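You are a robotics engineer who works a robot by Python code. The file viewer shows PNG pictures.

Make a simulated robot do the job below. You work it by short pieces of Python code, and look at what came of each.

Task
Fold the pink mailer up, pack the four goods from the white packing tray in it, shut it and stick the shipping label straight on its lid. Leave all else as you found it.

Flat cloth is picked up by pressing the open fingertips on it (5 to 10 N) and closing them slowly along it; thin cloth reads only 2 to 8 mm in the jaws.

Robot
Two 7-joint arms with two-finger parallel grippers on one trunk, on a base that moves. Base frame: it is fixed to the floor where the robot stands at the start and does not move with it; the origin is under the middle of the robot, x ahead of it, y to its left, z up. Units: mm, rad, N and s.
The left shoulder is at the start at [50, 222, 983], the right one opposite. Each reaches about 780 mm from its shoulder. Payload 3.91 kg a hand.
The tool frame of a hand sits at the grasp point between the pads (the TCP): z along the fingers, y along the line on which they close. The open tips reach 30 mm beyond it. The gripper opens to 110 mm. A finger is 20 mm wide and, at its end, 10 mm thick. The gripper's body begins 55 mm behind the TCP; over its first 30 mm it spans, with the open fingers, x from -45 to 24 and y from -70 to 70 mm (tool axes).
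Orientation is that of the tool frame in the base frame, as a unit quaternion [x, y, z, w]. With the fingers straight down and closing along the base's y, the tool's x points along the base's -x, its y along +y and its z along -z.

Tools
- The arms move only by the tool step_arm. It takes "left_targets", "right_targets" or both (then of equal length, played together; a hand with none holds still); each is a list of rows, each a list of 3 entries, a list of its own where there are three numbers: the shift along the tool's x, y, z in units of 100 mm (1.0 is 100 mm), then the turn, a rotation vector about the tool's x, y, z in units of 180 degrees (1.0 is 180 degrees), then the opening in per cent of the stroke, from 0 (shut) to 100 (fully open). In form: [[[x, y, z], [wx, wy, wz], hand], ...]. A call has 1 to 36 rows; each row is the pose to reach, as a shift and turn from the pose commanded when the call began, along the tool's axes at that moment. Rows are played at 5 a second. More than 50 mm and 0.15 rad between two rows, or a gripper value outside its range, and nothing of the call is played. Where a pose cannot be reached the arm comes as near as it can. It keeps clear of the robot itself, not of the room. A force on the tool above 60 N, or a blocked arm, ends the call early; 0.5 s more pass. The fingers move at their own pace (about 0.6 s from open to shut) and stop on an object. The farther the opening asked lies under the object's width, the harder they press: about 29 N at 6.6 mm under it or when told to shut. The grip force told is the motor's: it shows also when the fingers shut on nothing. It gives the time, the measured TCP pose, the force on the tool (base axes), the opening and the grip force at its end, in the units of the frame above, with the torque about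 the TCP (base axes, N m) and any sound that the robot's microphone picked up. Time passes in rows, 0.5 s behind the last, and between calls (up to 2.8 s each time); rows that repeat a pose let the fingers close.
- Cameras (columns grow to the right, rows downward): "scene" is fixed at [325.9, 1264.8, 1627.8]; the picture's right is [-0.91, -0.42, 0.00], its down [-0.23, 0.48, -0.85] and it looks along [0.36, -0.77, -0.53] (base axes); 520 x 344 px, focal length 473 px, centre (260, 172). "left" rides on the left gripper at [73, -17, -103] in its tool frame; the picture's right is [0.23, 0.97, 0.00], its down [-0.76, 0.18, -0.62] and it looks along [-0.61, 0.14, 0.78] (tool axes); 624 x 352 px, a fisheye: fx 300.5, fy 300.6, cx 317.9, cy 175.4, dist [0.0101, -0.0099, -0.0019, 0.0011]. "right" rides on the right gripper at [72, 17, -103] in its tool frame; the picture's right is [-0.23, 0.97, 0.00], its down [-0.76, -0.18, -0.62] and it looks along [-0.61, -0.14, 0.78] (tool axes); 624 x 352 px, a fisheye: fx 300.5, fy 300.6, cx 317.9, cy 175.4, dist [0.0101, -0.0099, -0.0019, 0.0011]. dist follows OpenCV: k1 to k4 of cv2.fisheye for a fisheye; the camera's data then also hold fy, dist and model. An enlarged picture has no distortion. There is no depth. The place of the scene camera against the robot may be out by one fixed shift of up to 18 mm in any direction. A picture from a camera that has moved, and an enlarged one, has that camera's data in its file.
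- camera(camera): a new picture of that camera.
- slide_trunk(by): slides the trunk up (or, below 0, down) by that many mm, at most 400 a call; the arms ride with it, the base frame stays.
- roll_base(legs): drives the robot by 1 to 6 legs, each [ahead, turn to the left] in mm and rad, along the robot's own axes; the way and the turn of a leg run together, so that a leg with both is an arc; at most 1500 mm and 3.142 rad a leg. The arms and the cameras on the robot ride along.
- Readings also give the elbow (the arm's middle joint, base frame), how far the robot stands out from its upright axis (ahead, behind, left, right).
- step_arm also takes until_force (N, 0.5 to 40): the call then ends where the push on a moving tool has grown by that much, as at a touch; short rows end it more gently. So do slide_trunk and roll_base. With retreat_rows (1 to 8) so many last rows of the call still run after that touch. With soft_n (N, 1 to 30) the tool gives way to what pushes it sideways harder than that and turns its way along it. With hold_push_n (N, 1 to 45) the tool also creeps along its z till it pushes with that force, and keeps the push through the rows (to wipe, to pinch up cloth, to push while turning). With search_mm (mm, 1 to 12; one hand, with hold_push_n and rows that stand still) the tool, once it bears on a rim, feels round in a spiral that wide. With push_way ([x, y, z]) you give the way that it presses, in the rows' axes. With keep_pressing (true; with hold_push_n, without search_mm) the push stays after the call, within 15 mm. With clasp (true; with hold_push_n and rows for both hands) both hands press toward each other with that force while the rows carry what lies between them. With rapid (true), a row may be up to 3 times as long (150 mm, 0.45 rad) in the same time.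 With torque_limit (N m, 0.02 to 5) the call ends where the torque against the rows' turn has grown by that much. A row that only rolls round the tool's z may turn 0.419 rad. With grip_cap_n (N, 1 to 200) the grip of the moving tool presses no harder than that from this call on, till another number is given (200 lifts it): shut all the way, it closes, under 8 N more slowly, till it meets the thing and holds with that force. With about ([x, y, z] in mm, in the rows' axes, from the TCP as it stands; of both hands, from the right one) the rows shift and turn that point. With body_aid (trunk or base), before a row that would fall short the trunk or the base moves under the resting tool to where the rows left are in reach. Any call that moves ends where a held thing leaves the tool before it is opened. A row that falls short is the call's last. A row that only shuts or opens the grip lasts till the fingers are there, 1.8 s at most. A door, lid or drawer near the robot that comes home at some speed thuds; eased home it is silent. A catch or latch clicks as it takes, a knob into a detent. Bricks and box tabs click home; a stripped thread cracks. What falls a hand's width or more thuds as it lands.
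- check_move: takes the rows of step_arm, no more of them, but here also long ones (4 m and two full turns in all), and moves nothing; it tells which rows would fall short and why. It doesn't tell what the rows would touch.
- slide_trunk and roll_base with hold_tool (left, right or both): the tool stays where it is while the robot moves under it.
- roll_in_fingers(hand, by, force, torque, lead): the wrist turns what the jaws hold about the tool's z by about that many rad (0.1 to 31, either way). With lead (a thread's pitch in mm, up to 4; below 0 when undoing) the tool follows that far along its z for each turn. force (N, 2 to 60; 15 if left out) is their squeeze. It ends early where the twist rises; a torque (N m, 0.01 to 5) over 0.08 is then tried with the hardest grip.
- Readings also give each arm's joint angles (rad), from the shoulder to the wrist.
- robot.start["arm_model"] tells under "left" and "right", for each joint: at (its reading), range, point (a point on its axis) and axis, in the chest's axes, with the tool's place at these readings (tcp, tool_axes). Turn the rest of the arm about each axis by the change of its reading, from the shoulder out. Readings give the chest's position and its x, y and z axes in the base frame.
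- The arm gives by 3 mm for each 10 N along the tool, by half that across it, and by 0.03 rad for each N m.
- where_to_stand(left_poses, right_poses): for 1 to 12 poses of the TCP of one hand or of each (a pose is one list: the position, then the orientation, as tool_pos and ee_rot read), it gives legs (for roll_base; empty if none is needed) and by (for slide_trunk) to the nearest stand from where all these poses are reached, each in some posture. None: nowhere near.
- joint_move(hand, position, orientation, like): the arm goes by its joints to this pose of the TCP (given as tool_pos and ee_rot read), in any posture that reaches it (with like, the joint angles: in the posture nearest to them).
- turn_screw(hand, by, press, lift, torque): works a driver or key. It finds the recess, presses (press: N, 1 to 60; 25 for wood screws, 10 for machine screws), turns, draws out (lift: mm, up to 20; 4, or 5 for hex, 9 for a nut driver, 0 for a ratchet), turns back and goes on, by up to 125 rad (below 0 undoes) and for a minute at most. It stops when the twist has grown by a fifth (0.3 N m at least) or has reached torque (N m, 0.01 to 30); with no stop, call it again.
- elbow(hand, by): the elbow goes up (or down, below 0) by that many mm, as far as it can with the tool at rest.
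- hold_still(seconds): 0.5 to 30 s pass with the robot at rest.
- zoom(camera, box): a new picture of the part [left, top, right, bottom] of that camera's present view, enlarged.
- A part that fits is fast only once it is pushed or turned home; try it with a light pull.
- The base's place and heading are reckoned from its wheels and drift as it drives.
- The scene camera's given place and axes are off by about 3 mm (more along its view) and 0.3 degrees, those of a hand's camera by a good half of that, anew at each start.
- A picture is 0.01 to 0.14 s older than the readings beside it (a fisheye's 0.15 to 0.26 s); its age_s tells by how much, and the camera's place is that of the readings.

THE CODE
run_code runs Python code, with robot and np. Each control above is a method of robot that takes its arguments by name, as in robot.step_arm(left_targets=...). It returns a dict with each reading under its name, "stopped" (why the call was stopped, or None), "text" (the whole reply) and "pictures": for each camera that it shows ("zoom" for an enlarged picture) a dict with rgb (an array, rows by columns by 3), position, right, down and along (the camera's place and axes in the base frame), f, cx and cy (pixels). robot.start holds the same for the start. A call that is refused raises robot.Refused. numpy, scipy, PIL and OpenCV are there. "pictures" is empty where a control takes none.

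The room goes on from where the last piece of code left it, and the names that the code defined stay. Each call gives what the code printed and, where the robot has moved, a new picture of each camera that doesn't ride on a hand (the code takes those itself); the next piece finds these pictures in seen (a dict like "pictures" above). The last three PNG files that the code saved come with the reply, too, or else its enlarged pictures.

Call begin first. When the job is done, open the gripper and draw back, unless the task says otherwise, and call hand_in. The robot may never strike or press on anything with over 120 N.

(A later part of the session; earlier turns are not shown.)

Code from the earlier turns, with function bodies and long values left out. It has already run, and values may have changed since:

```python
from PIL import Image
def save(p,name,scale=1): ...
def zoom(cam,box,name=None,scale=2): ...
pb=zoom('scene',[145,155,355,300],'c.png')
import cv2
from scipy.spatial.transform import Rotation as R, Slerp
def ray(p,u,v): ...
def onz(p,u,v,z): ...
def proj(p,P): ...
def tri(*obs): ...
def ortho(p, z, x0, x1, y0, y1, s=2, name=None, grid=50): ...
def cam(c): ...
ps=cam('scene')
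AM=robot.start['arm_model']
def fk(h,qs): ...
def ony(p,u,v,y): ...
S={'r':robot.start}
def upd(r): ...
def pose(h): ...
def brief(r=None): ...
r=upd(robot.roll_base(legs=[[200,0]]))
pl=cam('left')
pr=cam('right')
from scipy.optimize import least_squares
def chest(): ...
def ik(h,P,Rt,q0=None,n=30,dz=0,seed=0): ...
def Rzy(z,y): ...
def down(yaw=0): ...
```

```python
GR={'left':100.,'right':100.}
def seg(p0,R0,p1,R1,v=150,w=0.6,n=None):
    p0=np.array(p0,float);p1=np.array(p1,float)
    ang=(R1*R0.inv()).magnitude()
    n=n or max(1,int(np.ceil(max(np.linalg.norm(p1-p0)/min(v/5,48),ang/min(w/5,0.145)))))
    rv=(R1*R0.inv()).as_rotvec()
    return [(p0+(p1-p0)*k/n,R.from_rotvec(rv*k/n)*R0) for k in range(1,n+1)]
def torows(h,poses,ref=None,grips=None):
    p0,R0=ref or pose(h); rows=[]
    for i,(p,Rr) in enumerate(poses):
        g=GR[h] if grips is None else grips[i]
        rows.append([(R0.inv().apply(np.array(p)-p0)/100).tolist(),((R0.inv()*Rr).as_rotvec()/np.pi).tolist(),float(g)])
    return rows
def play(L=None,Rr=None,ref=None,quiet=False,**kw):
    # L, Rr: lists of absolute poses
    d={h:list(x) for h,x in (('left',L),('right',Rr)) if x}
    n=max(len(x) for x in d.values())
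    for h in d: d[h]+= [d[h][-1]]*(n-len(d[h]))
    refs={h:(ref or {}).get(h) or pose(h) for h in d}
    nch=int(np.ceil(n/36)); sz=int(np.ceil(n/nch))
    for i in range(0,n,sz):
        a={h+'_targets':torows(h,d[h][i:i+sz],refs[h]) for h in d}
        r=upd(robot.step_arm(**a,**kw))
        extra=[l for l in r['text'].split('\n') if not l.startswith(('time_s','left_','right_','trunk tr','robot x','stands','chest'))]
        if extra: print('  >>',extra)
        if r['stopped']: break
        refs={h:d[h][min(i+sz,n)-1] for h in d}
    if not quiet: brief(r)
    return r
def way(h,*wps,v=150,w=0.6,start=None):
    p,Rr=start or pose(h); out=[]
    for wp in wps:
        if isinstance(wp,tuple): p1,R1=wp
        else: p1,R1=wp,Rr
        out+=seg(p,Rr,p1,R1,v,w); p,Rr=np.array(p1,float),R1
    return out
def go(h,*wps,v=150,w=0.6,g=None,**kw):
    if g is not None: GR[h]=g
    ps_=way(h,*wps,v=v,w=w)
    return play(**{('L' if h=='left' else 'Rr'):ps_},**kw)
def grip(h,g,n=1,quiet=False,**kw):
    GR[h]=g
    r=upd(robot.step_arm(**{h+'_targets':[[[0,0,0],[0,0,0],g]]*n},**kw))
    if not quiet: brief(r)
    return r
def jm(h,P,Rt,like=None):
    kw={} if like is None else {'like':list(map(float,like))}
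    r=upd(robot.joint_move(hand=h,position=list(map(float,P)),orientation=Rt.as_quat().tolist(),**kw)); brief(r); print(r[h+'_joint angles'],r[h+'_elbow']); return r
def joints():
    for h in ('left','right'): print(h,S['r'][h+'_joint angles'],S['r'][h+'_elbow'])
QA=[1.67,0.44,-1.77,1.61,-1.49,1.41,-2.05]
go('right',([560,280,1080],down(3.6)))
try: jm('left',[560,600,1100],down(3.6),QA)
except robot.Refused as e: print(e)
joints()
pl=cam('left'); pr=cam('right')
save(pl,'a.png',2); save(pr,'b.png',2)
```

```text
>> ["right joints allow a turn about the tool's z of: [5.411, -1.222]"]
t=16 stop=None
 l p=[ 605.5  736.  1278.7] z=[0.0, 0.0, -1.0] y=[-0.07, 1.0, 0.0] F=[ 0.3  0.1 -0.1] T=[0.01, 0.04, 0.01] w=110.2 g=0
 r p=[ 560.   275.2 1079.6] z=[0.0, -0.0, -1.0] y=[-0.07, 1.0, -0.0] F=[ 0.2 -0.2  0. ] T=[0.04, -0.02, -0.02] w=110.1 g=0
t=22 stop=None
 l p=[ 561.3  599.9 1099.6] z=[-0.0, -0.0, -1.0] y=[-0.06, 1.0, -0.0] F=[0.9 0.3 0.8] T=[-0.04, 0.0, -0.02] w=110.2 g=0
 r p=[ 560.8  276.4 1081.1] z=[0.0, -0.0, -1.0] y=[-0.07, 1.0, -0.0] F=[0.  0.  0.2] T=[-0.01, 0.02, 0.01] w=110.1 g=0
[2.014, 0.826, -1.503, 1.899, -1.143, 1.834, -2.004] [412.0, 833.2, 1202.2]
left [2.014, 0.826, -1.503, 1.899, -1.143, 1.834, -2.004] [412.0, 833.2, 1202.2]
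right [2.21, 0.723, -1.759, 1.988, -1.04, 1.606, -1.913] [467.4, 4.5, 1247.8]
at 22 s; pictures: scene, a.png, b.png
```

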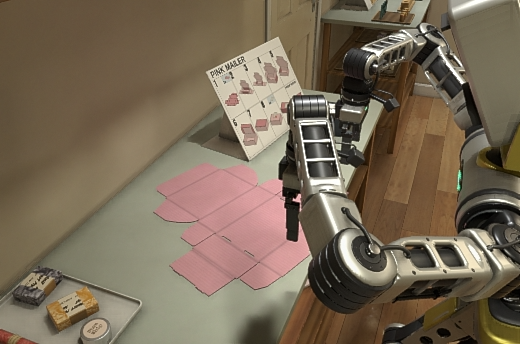

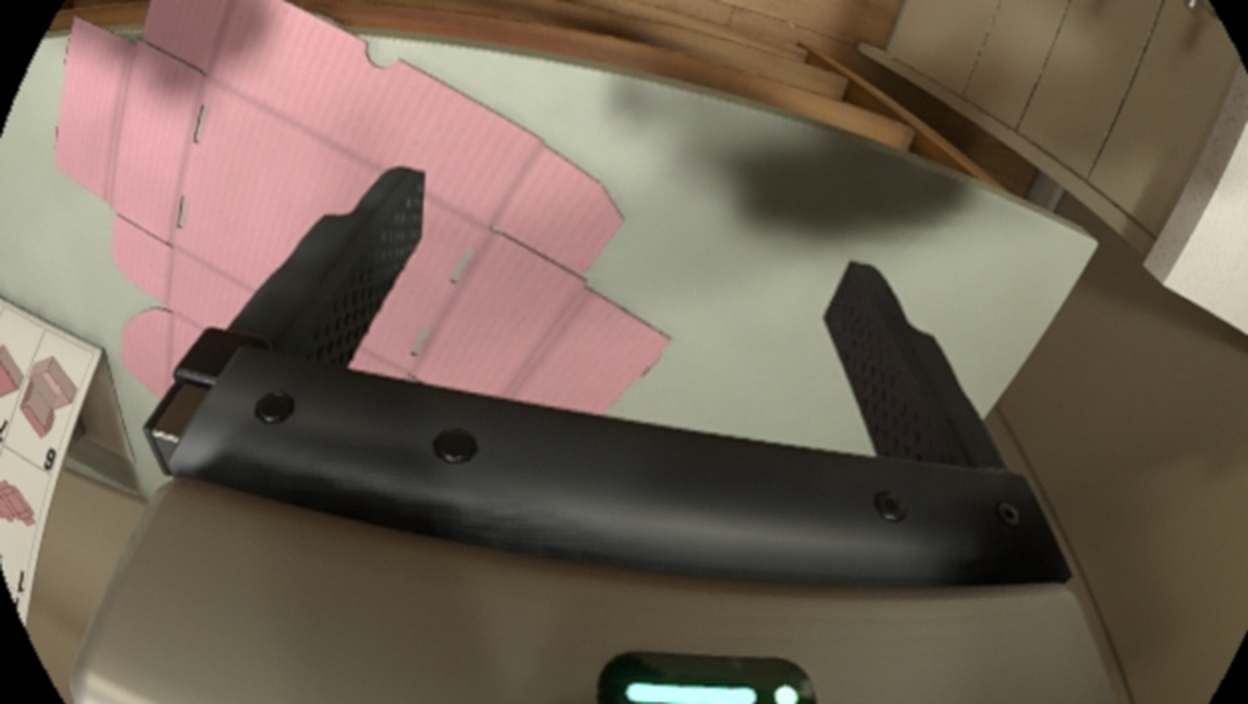

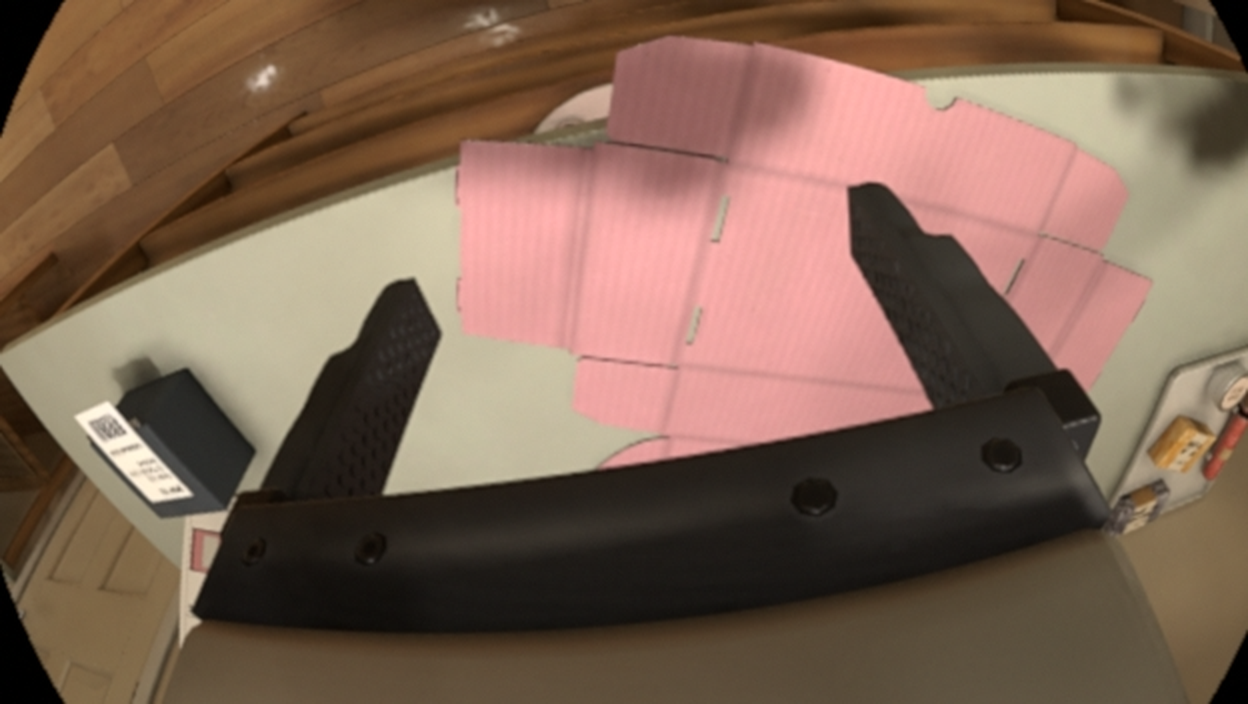

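```python
for a,b in [((497,231),(1043,235)),((207,75),(726,158)),((670,338),(1152,281)),((401,59),(958,97)),((172,245),(677,367)),((76,19),(463,141))]:
    print(tri((pl,a[0]/2-.25,a[1]/2-.25),(pr,b[0]/2-.25,b[1]/2-.25)))
ortho(pl,872,500,900,130,720,s=2,name='a.png'); ortho(pr,872,500,900,130,720,s=2,name='b.png')
go('left',[640,740,1000],g=0,quiet=True)
go('left',[640,740,925])
go('left',[640,740,880],v=20,until_force=3)
```

```text
(array([679.9, 541.4, 863.3]), [3.2378097009073685, 3.237809700907537])
(array([609.9, 320.3, 860. ]), [1.9926126217798295, 1.9926126217798106])
(array([729.9, 674.5, 863.9]), [3.976563243651325, 3.9765632436512637])
(array([581.9, 463. , 861.1]), [2.6375214688454935, 2.6375214688455966])
(array([754.7, 273.7, 861.1]), [4.068271700922113, 4.068271700922193])
(array([574.5, 172.8, 854.6]), [1.9526538050051094, 1.9526538050048885])
  >> ["left joints allow a turn about the tool's z of: [0.349, -5.585]"]
  >> ["left joints allow a turn about the tool's z of: [0.349, -5.411]"]
t=26 stop=None
 l p=[640.3 740.6 926.1] z=[-0.0, -0.0, -1.0] y=[-0.06, 1.0, -0.0] F=[ 1.  -0.2  0.4] T=[-0.01, -0.02, -0.01] w=0.1 g=22
 r p=[ 560.8  276.1 1080.9] z=[0.0, -0.0, -1.0] y=[-0.07, 1.0, -0.0] F=[0.2 0.5 0.1] T=[0.03, -0.01, -0.02] w=110.1 g=0
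  >> ["left joints allow a turn about the tool's z of: [0.349, -5.411]", "stopped in row 11 (left hand): the force on the tool changed by as much as was asked; the commanded pose now lies on the row's line, as far along as the tool got"]
t=29 stop=stopped in row 11 (left hand): the force on the tool changed by as much as was asked; the commanded pose now lies on the row's line, as far along as the tool got
 l p=[640.5 740.  889.9] z=[-0.0, -0.0, -1.0] y=[-0.06, 1.0, -0.0] F=[0.3 0.1 0.4] T=[0.01, 0.0, 0.01] w=0.1 g=22
 r p=[ 560.7  276.3 1081. ] z=[0.0, -0.0, -1.0] y=[-0.07, 1.0, -0.0] F=[ 0.  -0.4  0. ] T=[-0.03, -0.03, -0.02] w=110.1 g=0
at 29 s; pictures: scene, a.png, b.png
```

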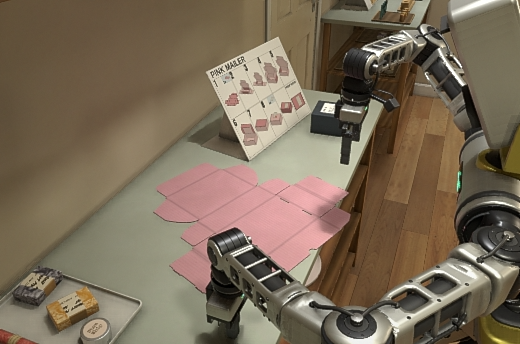

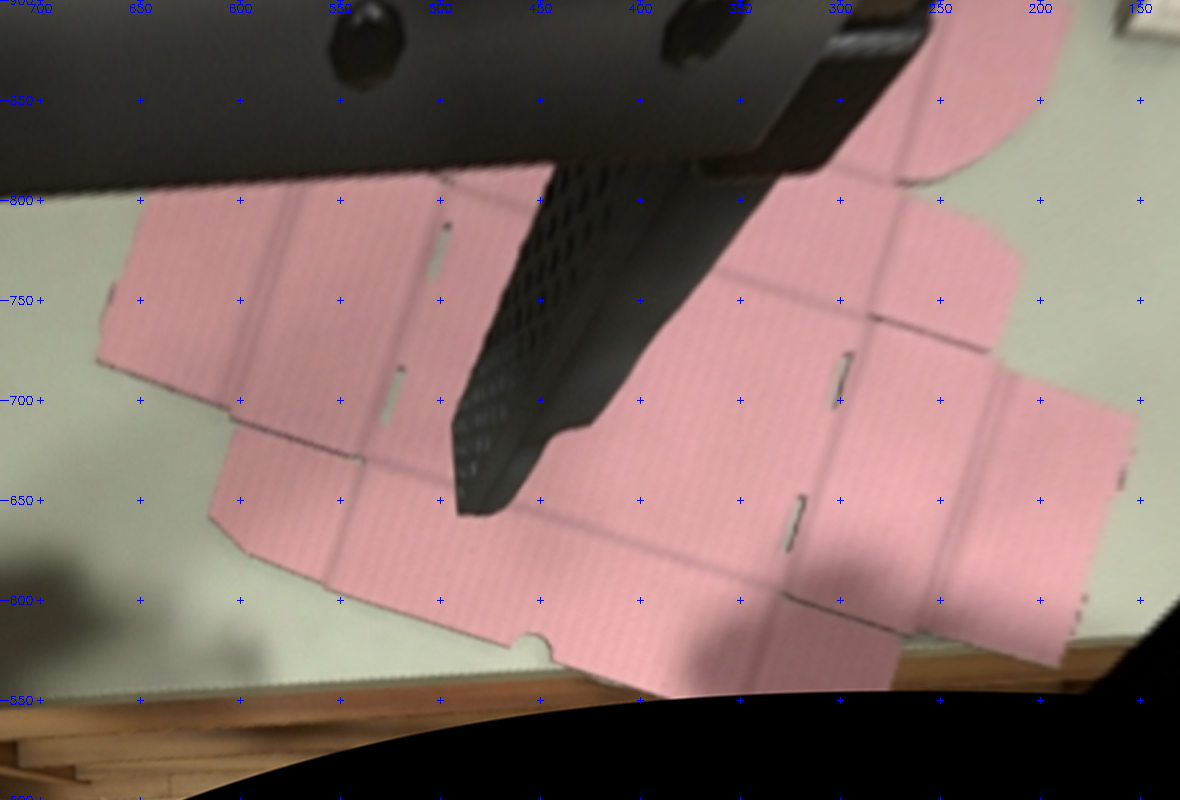

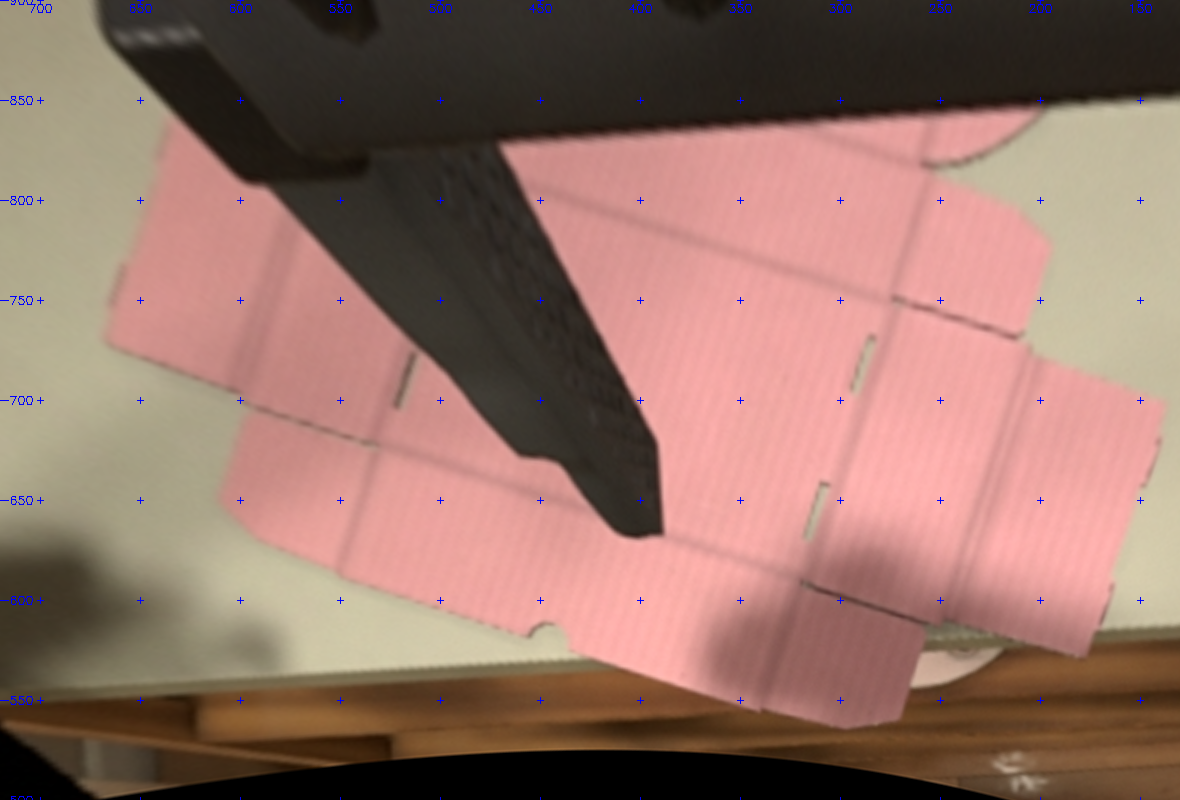

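```python
def play(L=None,Rr=None,ref=None,quiet=False,**kw):
    d={h:list(x) for h,x in (('left',L),('right',Rr)) if x}
    n=max(len(x) for x in d.values())
    for h in d: d[h]+= [d[h][-1]]*(n-len(d[h]))
    refs={h:(ref or {}).get(h) or pose(h) for h in d}
    nch=int(np.ceil(n/36)); sz=int(np.ceil(n/nch))
    for i in range(0,n,sz):
        a={h+'_targets':torows(h,d[h][i:i+sz],refs[h]) for h in d}
        r=upd(robot.step_arm(**a,**kw)); extras(r)
        if r['stopped']: break
        refs={h:d[h][min(i+sz,n)-1] for h in d}
    if not quiet: brief(r)
    return r
def extras(r):
    extra=[l for l in r['text'].split('\n') if not l.startswith(('time_s','left_','right_','trunk tr','robot x','stands','chest','left joints allow','right joints allow'))]
    if extra: print('  >>',extra)
def brief(r=None,hs=('left','right')):
    r=r or S['r']
    s='t=%.0f'%(r['time_s'])
    for h in hs:
        Rm=R.from_quat(r[h+'_ee_rot']).as_matrix()
        s+='\n %s p=%s z=%s y=%s F=%s T=%s w=%.1f g=%.0f'%(h[0],np.round(r[h+'_tool_pos'],1),np.round(Rm[:,2],2).tolist(),np.round(Rm[:,1],2).tolist(),np.round(r[h+'_contact_force'],1),list(r[h+'_wrist_torque']),r[h+'_grip_width'],r[h+'_gripper_force'])
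    print(s)
def rel(h,d,n=1,hold=0,quiet=False,**kw):
    p,Rr=pose(h); ps_=seg(p,Rr,p+np.array(d,float),Rr,n=n); ps_+= [ps_[-1]]*hold
    r=play(**{('L' if h=='left' else 'Rr'):ps_},quiet=True,**kw)
    if not quiet: brief(r,(h,))
    return r
for i in range(3): rel('left',[0,0,-1],hold=3)
go('left',[640,740,930],quiet=True)
go('left',[715,450,930],quiet=True)
go('left',[715,450,897],quiet=True)
go('left',[715,450,885],v=8,until_force=3)
for i in range(3): rel('left',[0,0,-1],hold=3)
save(cam('left'),'a.png',2)
zoom('right',[330,30,530,143],'b.png')
```

```text
t=30
 l p=[640.7 741.5 890.5] z=[-0.0, -0.0, -1.0] y=[-0.06, 1.0, -0.0] F=[-0.1 -0.4  2.6] T=[0.02, -0.06, 0.0] w=0.1 g=23
t=30
 l p=[640.7 741.5 890.5] z=[0.0, -0.0, -1.0] y=[-0.06, 1.0, -0.0] F=[-0.2  0.6  4.2] T=[0.01, -0.03, 0.0] w=0.1 g=23
t=31
 l p=[640.7 741.5 890.5] z=[0.0, -0.0, -1.0] y=[-0.06, 1.0, -0.0] F=[0.6 0.3 4. ] T=[0.01, -0.02, 0.03] w=0.1 g=23
  >> ["stopped in row 6 (left hand): the force on the tool changed by as much as was asked; the commanded pose now lies on the row's line, as far along as the tool got"]
t=38
 l p=[715.4 448.8 892.1] z=[-0.0, -0.0, -1.0] y=[-0.06, 1.0, -0.0] F=[-0.2 -0.2  1.1] T=[-0.02, -0.02, 0.0] w=0.1 g=23
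 r p=[ 560.6  276.4 1081. ] z=[-0.0, 0.0, -1.0] y=[-0.07, 1.0, 0.0] F=[-0.4  0.  -0.1] T=[-0.02, -0.02, -0.01] w=110.1 g=0
t=39
 l p=[716.9 449.9 893.2] z=[-0.0, -0.0, -1.0] y=[-0.06, 1.0, -0.0] F=[-1.6  0.3  2.5] T=[-0.01, -0.02, -0.01] w=0.1 g=23
t=40
 l p=[716.8 449.9 893.2] z=[-0.0, -0.0, -1.0] y=[-0.06, 1.0, -0.0] F=[-1.2 -0.3  4.6] T=[-0.02, 0.01, -0.05] w=0.1 g=23
t=40
 l p=[716.8 449.9 893.1] z=[-0.0, -0.0, -1.0] y=[-0.06, 1.0, -0.0] F=[-0.8  0.3  6.9] T=[0.02, 0.01, -0.02] w=0.1 g=23
at 40 s; pictures: scene, a.png, b.png
```

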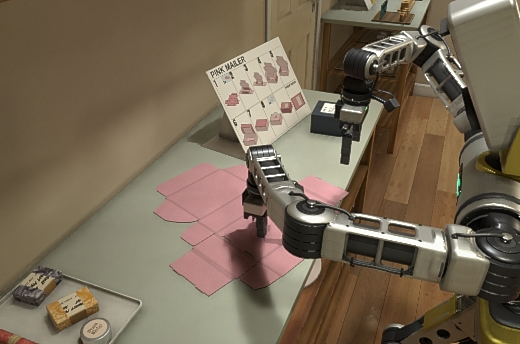

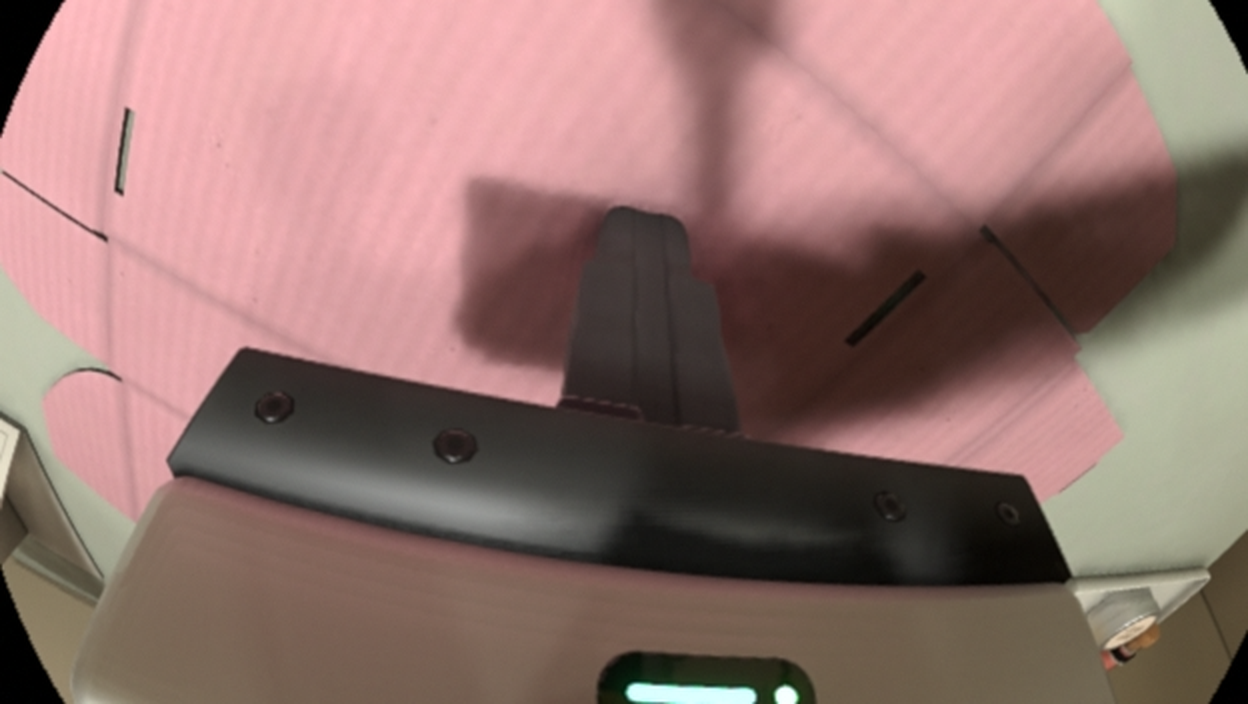

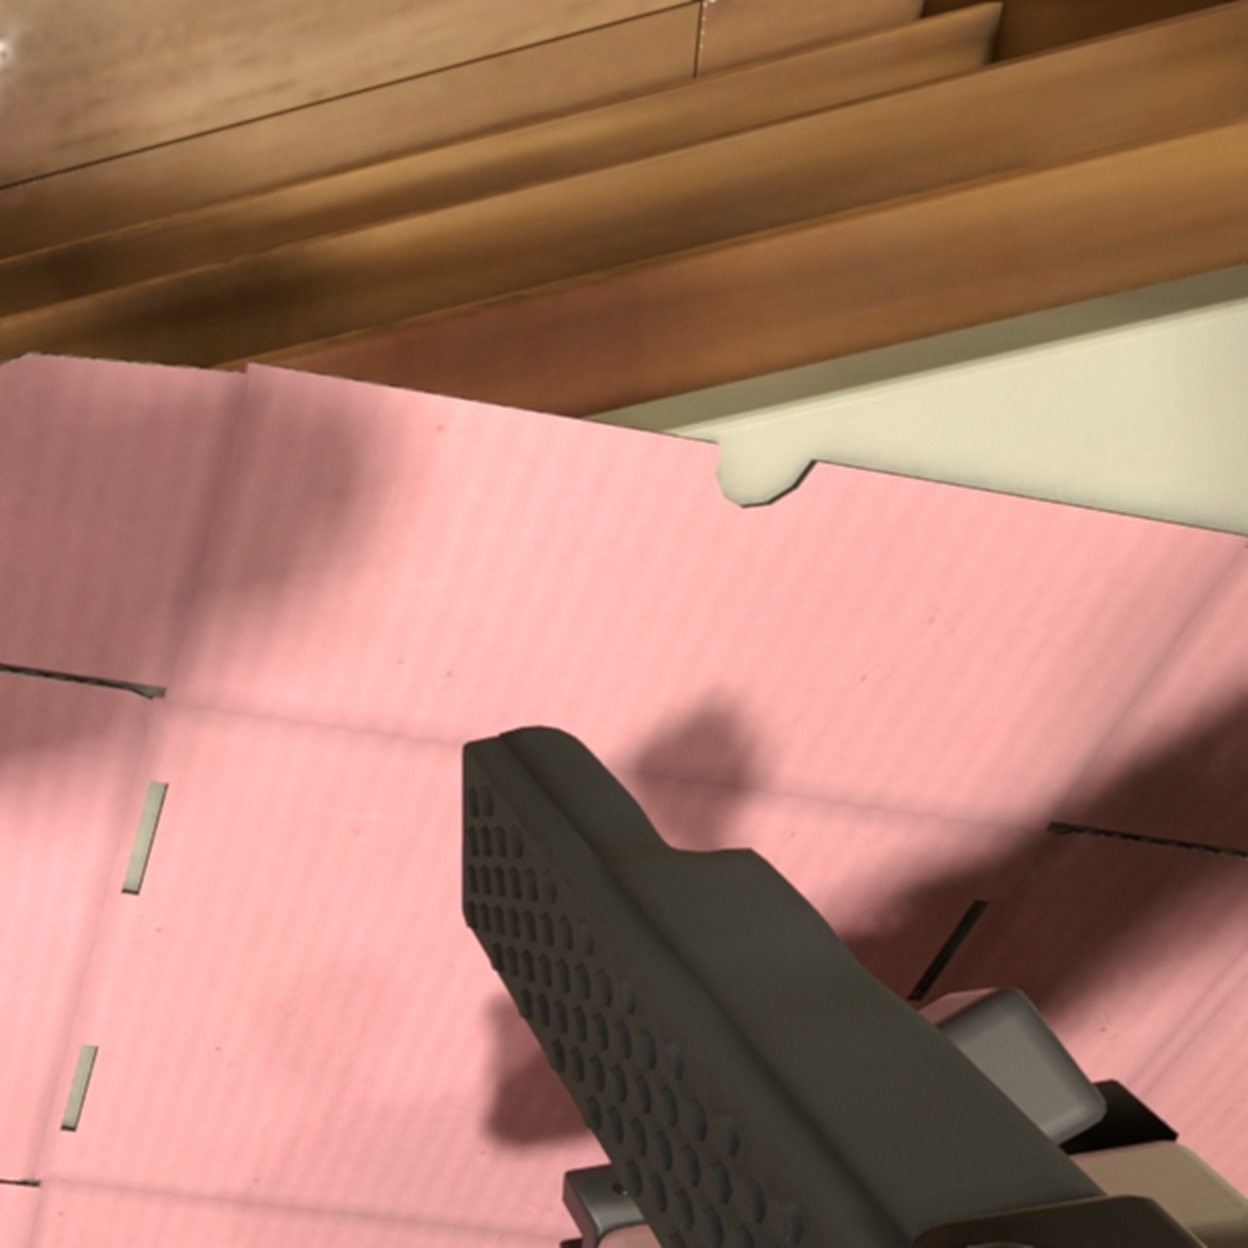

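```python
pl=cam('left')
ortho(pl,863,560,860,240,640,s=3,name='a.png',grid=20)
pz=zoom('scene',[219,200,306,258],None)
im=pz['rgb'].copy(); im=cv2.resize(im,None,fx=2,fy=2,interpolation=cv2.INTER_CUBIC)
p,Rr=pose('left')
for sx in (-10,10):
  for sy in (-10,10):
    u,v=proj(pz,p+Rr.apply([sx,sy,30])); cv2.circle(im,(int(u*2),int(v*2)),2,(0,255,0),-1)
Image.fromarray(im).save('b.png')
```

```text
at 40 s; pictures: a.png, b.png
```

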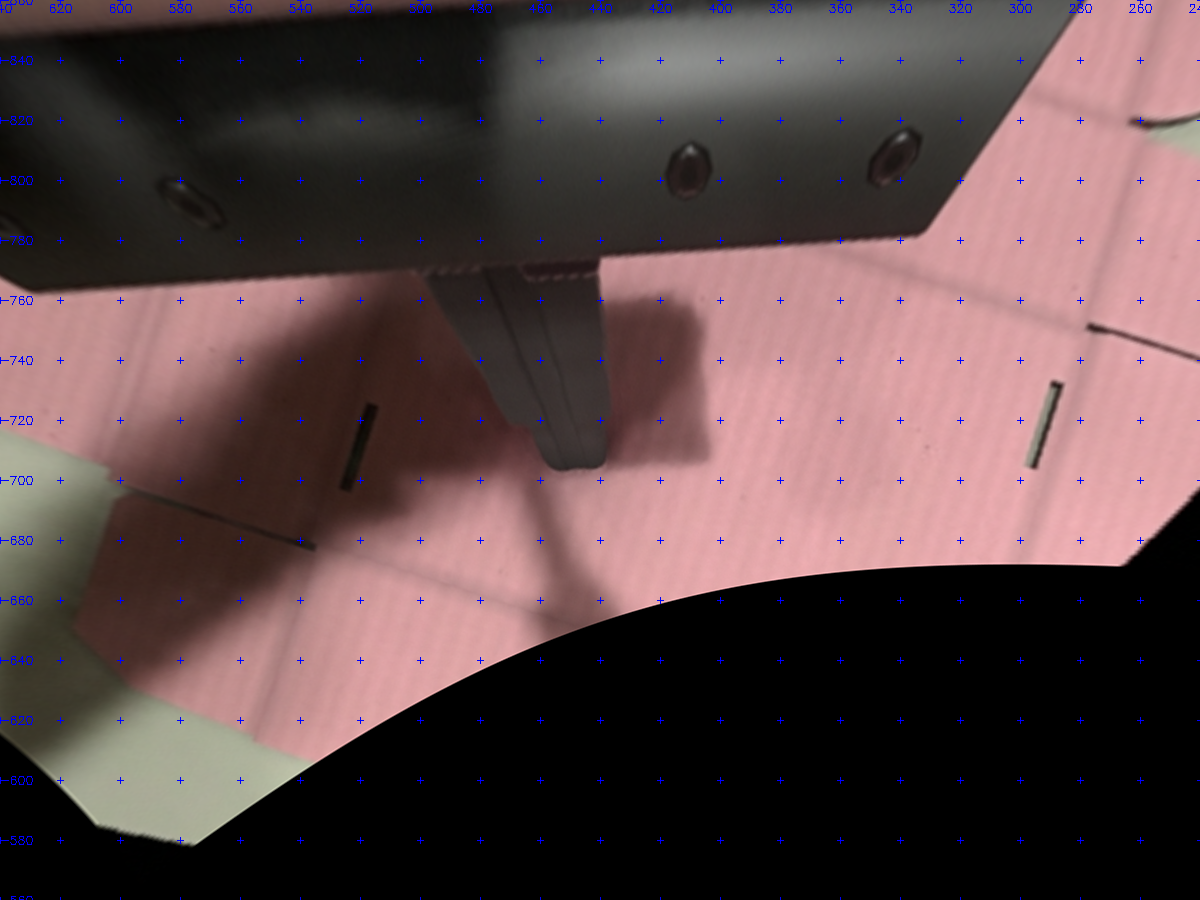

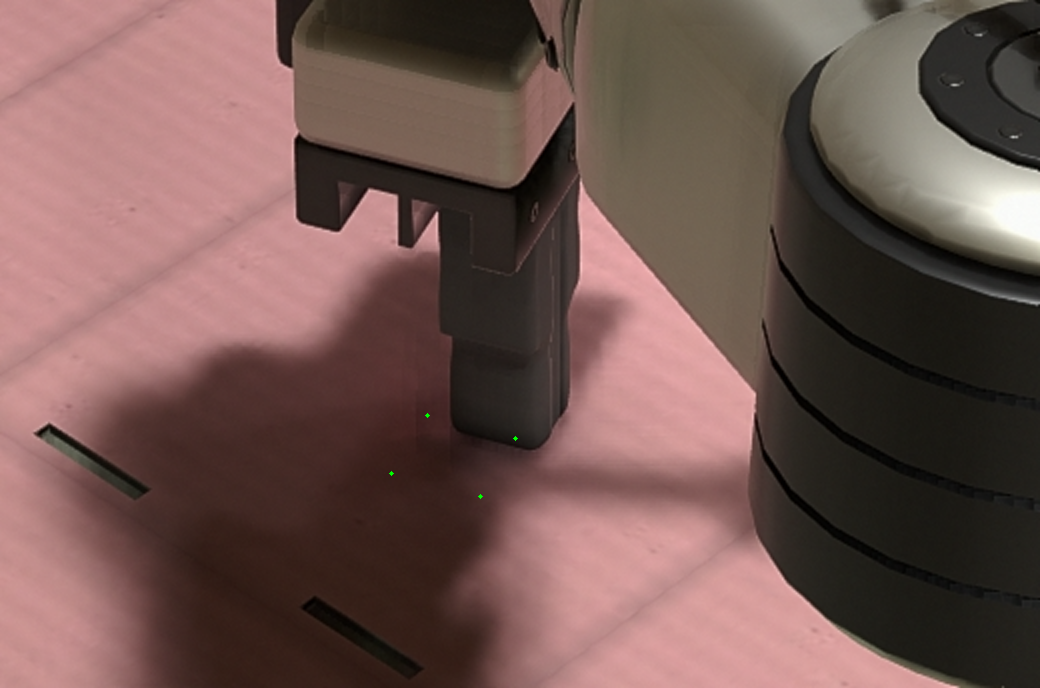

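```python
sl=np.array([onz(pb,u/2,v/2,863) for u,v in [(517,467),(409,397),(790,273),(684,217)]])
print(sl)
print(np.array([711,520.5,863])-sl[0], np.array([718.5,291.5,863])-sl[3])
SH=np.array([3.,15.,0])
def fix(p):
    p=dict(p); p['position']=np.array(p['position'])+SH; return p
def zoom(c,box,name=None,scale=2):
    r=robot.zoom(camera=c,box=[int(round(b)) for b in box]); p=r['pictures']['zoom']
    if name: save(p,name,scale if c=='scene' else scale*0.8)
    return fix(p) if c=='scene' else p
def cam(c):
    p=robot.camera(camera=c)['pictures'][c]
    return fix(p) if c=='scene' else p
class Fr:
    def __init__(s,x,y,yaw,z=860.5): s.o=np.array([x,y,z],float); s.yaw=yaw; s.R=R.from_euler('z',yaw,degrees=True)
    def __call__(s,a,b=None,c=None):
        if b is not None: a=[a,b,c]
        return s.o+s.R.apply(np.array(a,float))
    def inv(s,P): return s.R.inv().apply(np.array(P,float)-s.o)
    def d(s,*a): return s.R.apply(np.array(a,float))
    def __repr__(s): return 'Fr(%.1f,%.1f,%.2f)'%(s.o[0],s.o[1],s.yaw)
def orthoF(p,F,z,x0,x1,y0,y1,s=2,name=None,grid=20):
    xs=x1-np.arange(int((x1-x0)*s))/s; ys=y1-np.arange(int((y1-y0)*s))/s
    X,Y=np.meshgrid(xs,ys,indexing='ij'); P=F(np.stack([X,Y,np.full_like(X,z)],-1).reshape(-1,3)).reshape(X.shape+(3,))
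    uv=proj(p,P).astype(np.float32)
    im=cv2.remap(p['rgb'],uv[...,0]-.5,uv[...,1]-.5,cv2.INTER_CUBIC).copy()
    if grid:
        for x in range(int(np.ceil(x0/grid)*grid),int(x1)+1,grid):
            r_=int((x1-x)*s); cv2.putText(im,str(x),(1,r_+4),0,0.4,(0,0,255),1)
            for y in range(int(np.ceil(y0/grid)*grid),int(y1)+1,grid):
                cv2.drawMarker(im,(int((y1-y)*s),r_),(0,0,255),cv2.MARKER_CROSS,4,1)
        for y in range(int(np.ceil(y0/grid)*grid),int(y1)+1,grid):
            cv2.putText(im,str(y),(int((y1-y)*s)-12,12),0,0.35,(0,0,255),1)
    if name: Image.fromarray(im).save(name)
    return im
c=sl.mean(0)+SH; d=(sl[0]+sl[1])-(sl[2]+sl[3]); yaw=np.degrees(np.arctan2(-d[0],d[1])); print(c,yaw,np.linalg.norm(d)/2)
B=Fr(c[0],c[1],yaw)
orthoF(fix(pb),B,2.5,-160,370,-280,280,s=2.5,name='a.png')
```

```text
[[709.5 506.8 863. ]
 [784.4 482.4 863. ]
 [641.5 297.2 863. ]
 [716.2 272.7 863. ]]
[ 1.5 13.7  0. ] [ 2.3 18.8  0. ]
[715.9 404.8 863. ] -18.00228400331983 220.42730287875736
at 40 s; pictures: a.png
```

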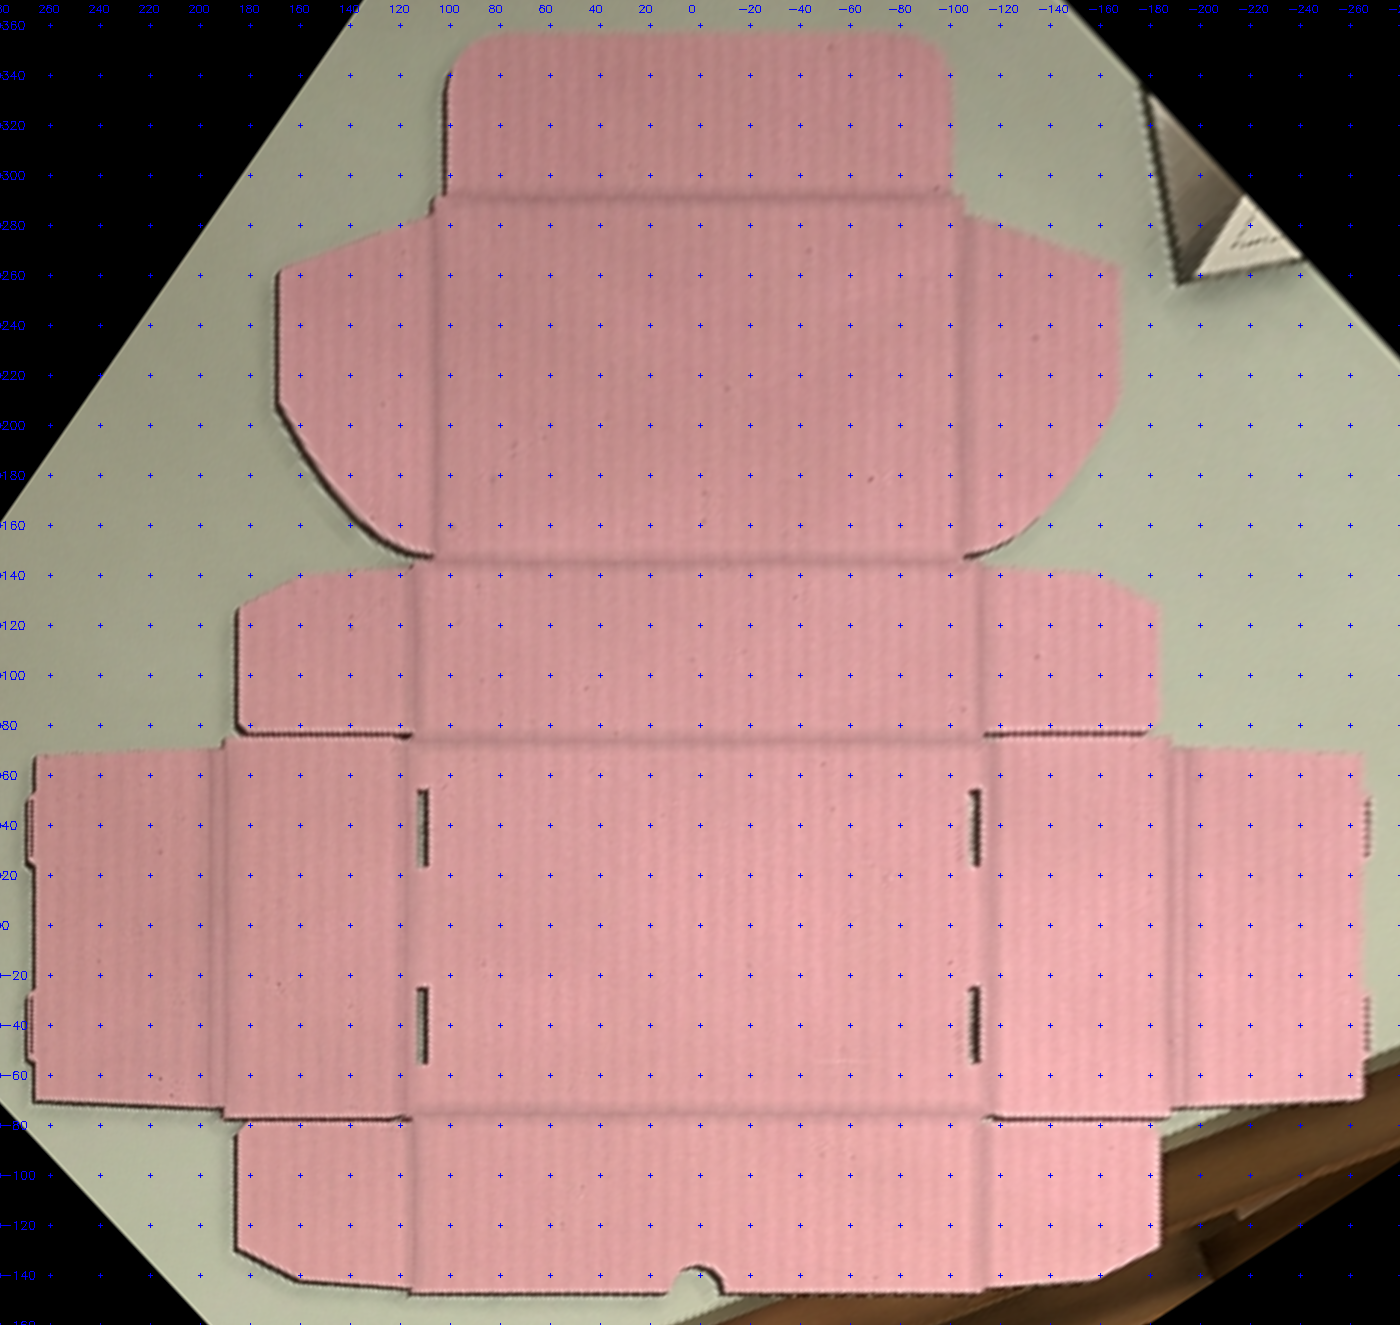

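```python
B=Fr(715.5,406,-18.0)
rel('left',[0,0,25],n=2,quiet=True)
go('left',(B(0,0,50),down(-18)),g=100,quiet=True)
go('left',(B(0,0,38),down(-18)),quiet=True)
go('left',B(0,0,20),v=10,until_force=4)
rel('left',[0,0,-3],hold=2)
p,Rr=pose('left')
T=Fr(566+108,405,3.6)
tgt=T(0,0,0)+(p-B(0,0,0)); tgt[2]=p[2]
r=go('left',(tgt,down(3.6)),v=30,w=0.2)
pl=cam('left'); orthoF(pl,T,2.5,-160,200,-280,280,s=2,name='a.png')
```

```text
>> ["stopped in row 6 (left hand): the force on the tool changed by as much as was asked; the commanded pose now lies on the row's line, as far along as the tool got"]
t=45
 l p=[715.3 406.2 892.3] z=[0.0, -0.0, -1.0] y=[0.31, 0.95, 0.0] F=[ 0.5  0.3 -0.6] T=[-0.04, 0.01, -0.03] w=109.8 g=0
 r p=[ 560.2  276.1 1080.3] z=[-0.0, 0.0, -1.0] y=[-0.07, 1.0, 0.0] F=[0.  0.4 0.6] T=[0.04, -0.01, 0.02] w=110.1 g=0
t=45
 l p=[715.2 406.2 892.3] z=[0.0, -0.0, -1.0] y=[0.31, 0.95, 0.0] F=[-0.6  0.3  5.1] T=[0.04, 0.05, 0.0] w=109.8 g=0
t=48
 l p=[674.1 405.9 892.6] z=[0.0, 0.0, -1.0] y=[-0.07, 1.0, -0.0] F=[2.9 0.4 3.1] T=[0.03, 0.08, 0.0] w=109.8 g=0
 r p=[ 560.1  276.2 1080.3] z=[-0.0, 0.0, -1.0] y=[-0.07, 1.0, 0.0] F=[-0.3  0.9  0.4] T=[0.01, 0.0, 0.03] w=110.1 g=0
at 48 s; pictures: scene, a.png
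```

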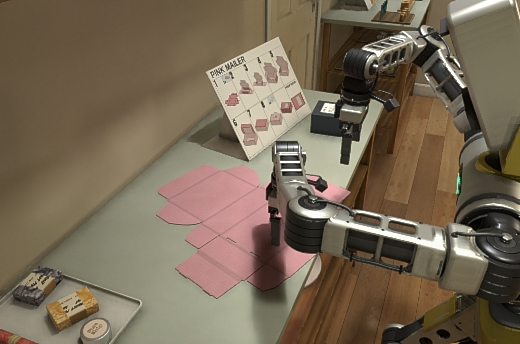

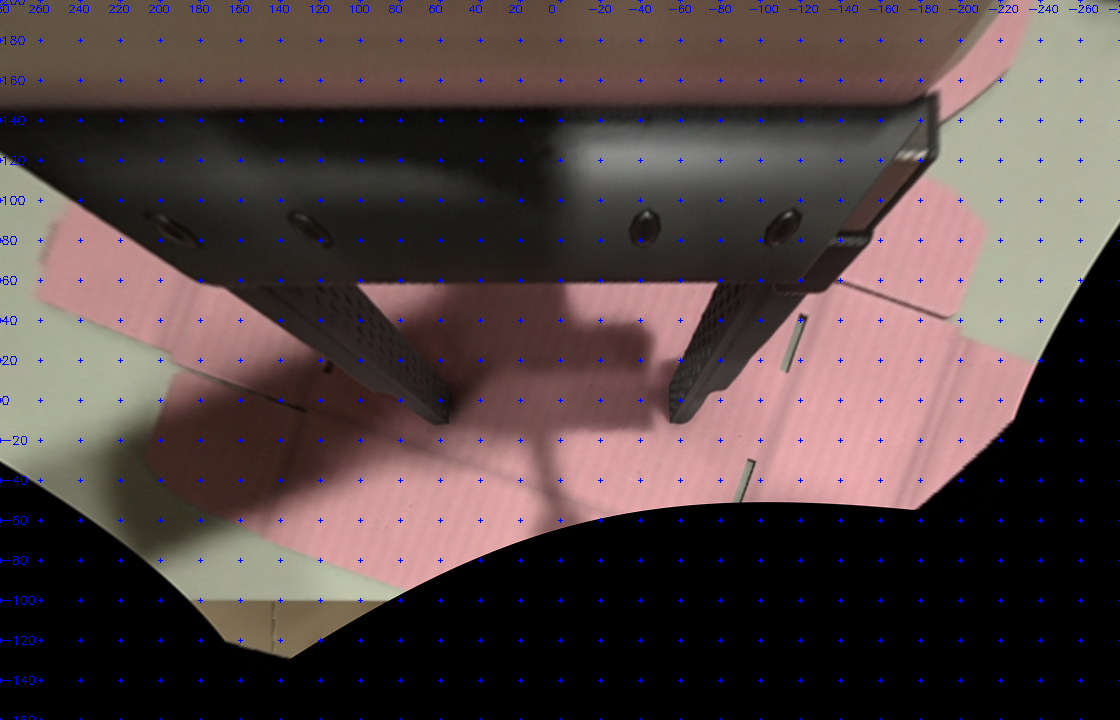

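```python
def hinge(p,ax,deg):
    T=np.eye(4); Rm=R.from_rotvec(np.array(ax,float)*np.radians(deg)).as_matrix(); p=np.array(p,float); T[:3,:3]=Rm; T[:3,3]=p-Rm@p; return T
ANG=dict(F=0,K=0,L=0,T=0,FL=0,FR=0,KL=0,KR=0,WL=0,WR=0,SL=0,SR=0,PL=0,PR=0,IL=0,IR=0)
ZM=1.3
def panels(A):
    P={}
    I=np.eye(4)
    P['B']=(I,[(-74.5,-115.5),(-74.5,115.5),(74.5,115.5),(74.5,-115.5)])
    TF=hinge([-74.5,0,ZM],[0,1,0],A['F']); TK=hinge([74.5,0,ZM],[0,-1,0],A['K'])
    TL=TK@hinge([145,0,ZM],[0,-1,0],A['L']); TT=TL@hinge([290,0,ZM],[0,-1,0],A['T'])
    P['F']=(TF,[(-74.5,-113),(-145.5,-113),(-145.5,-11),(-135,0),(-145.5,11),(-145.5,113),(-74.5,113)])
    P['K']=(TK,[(74.5,-113),(145,-113),(145,113),(74.5,113)])
    P['L']=(TL,[(145,-105),(290,-105),(290,105),(145,105)])
    P['T']=(TT,[(290,-100),(338,-100),(351,-94),(356,-82),(356,82),(351,94),(338,100),(290,100)])
    for s,n in ((1,'L'),(-1,'R')):
        ax=[s,0,0]; m=lambda l:[(a,s*b) for a,b in l]
        P['F'+n]=(TF@hinge([0,s*113,ZM],ax,A['F'+n]),m([(-77,113),(-77,183),(-128,183),(-141,160),(-144,113)]))
        P['K'+n]=(TK@hinge([0,s*113,ZM],ax,A['K'+n]),m([(77,113),(77,183),(128,183),(141,160),(144,113)]))
        P['W'+n]=(TL@hinge([0,s*105,ZM],ax,A['W'+n]),m([(148,105),(152,123),(163,137),(185,154),(210,167),(263,167),(284,105)]))
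        TS=hinge([0,s*115.5,ZM],ax,A['S'+n]); TP=TS@hinge([0,s*187.5,ZM],ax,A['P'+n]); TI=TP@hinge([0,s*193.5,ZM],ax,A['I'+n])
        P['S'+n]=(TS,m([(-75.5,115.5),(-75.5,187.5),(75.5,187.5),(75.5,115.5)]))
        P['I'+n]=(TI,m([(-72,193.5),(-69,263.5),(69,263.5),(72,193.5)]))
        for k,sa in enumerate((1,-1)): P['slot%s%d'%(n,k)]=(I,m([(sa*25,107.5),(sa*25,111.5),(sa*54,111.5),(sa*54,107.5)]))
    return P
def mp(name,a,b,F=None,A=None,z=ZM,**kw):
    A=dict(A or ANG); A.update(kw); T=panels(A)[name][0]
    return (F or B)((T@np.array([a,b,z,1]))[:3])
def overlay(p,name,F=None,A=None,scale=2,only=None,pts=(),**kw):
    F=F or B; A=dict(A or ANG); A.update(kw)
    im=cv2.resize(p['rgb'],None,fx=scale,fy=scale,interpolation=cv2.INTER_CUBIC)
    for k,(T,poly) in panels(A).items():
        if only and not any(k==o or (o=='slot' and k.startswith('slot')) for o in only): continue
        Q=np.array([(T@np.array([a,b,ZM+1.2,1]))[:3] for a,b in poly]); Q=np.vstack([Q,Q[:1]])
        L=np.vstack([np.linspace(Q[i],Q[i+1],10) for i in range(len(Q)-1)]); W=F(L)
        if ((W-p['position'])@p['along']).min()<5: continue
        uv=proj(p,W)*scale-0.5
        cv2.polylines(im,[np.round(uv*8).astype(np.int32)],False,(0,160,0) if k[0] in 'Bs' else (0,60,255),1,cv2.LINE_AA,3)
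    for P_ in pts:
        u,v=proj(p,P_)*scale; cv2.circle(im,(int(u),int(v)),3,(255,255,0),-1)
    Image.fromarray(im).save(name)
B=Fr(701.4,400.2,-16.8)
rel('left',[0,0,15],quiet=True)
go('left',(B(30,70,50),down(-16.8)),g=0,quiet=True)
pl=cam('left'); overlay(pl,'a.png')
pr=cam('right'); overlay(pr,'b.png')
ps=zoom('scene',[145,155,355,300]); overlay(ps,'c.png')
```

```text
at 50 s; pictures: scene, a.png, b.png, c.png
```

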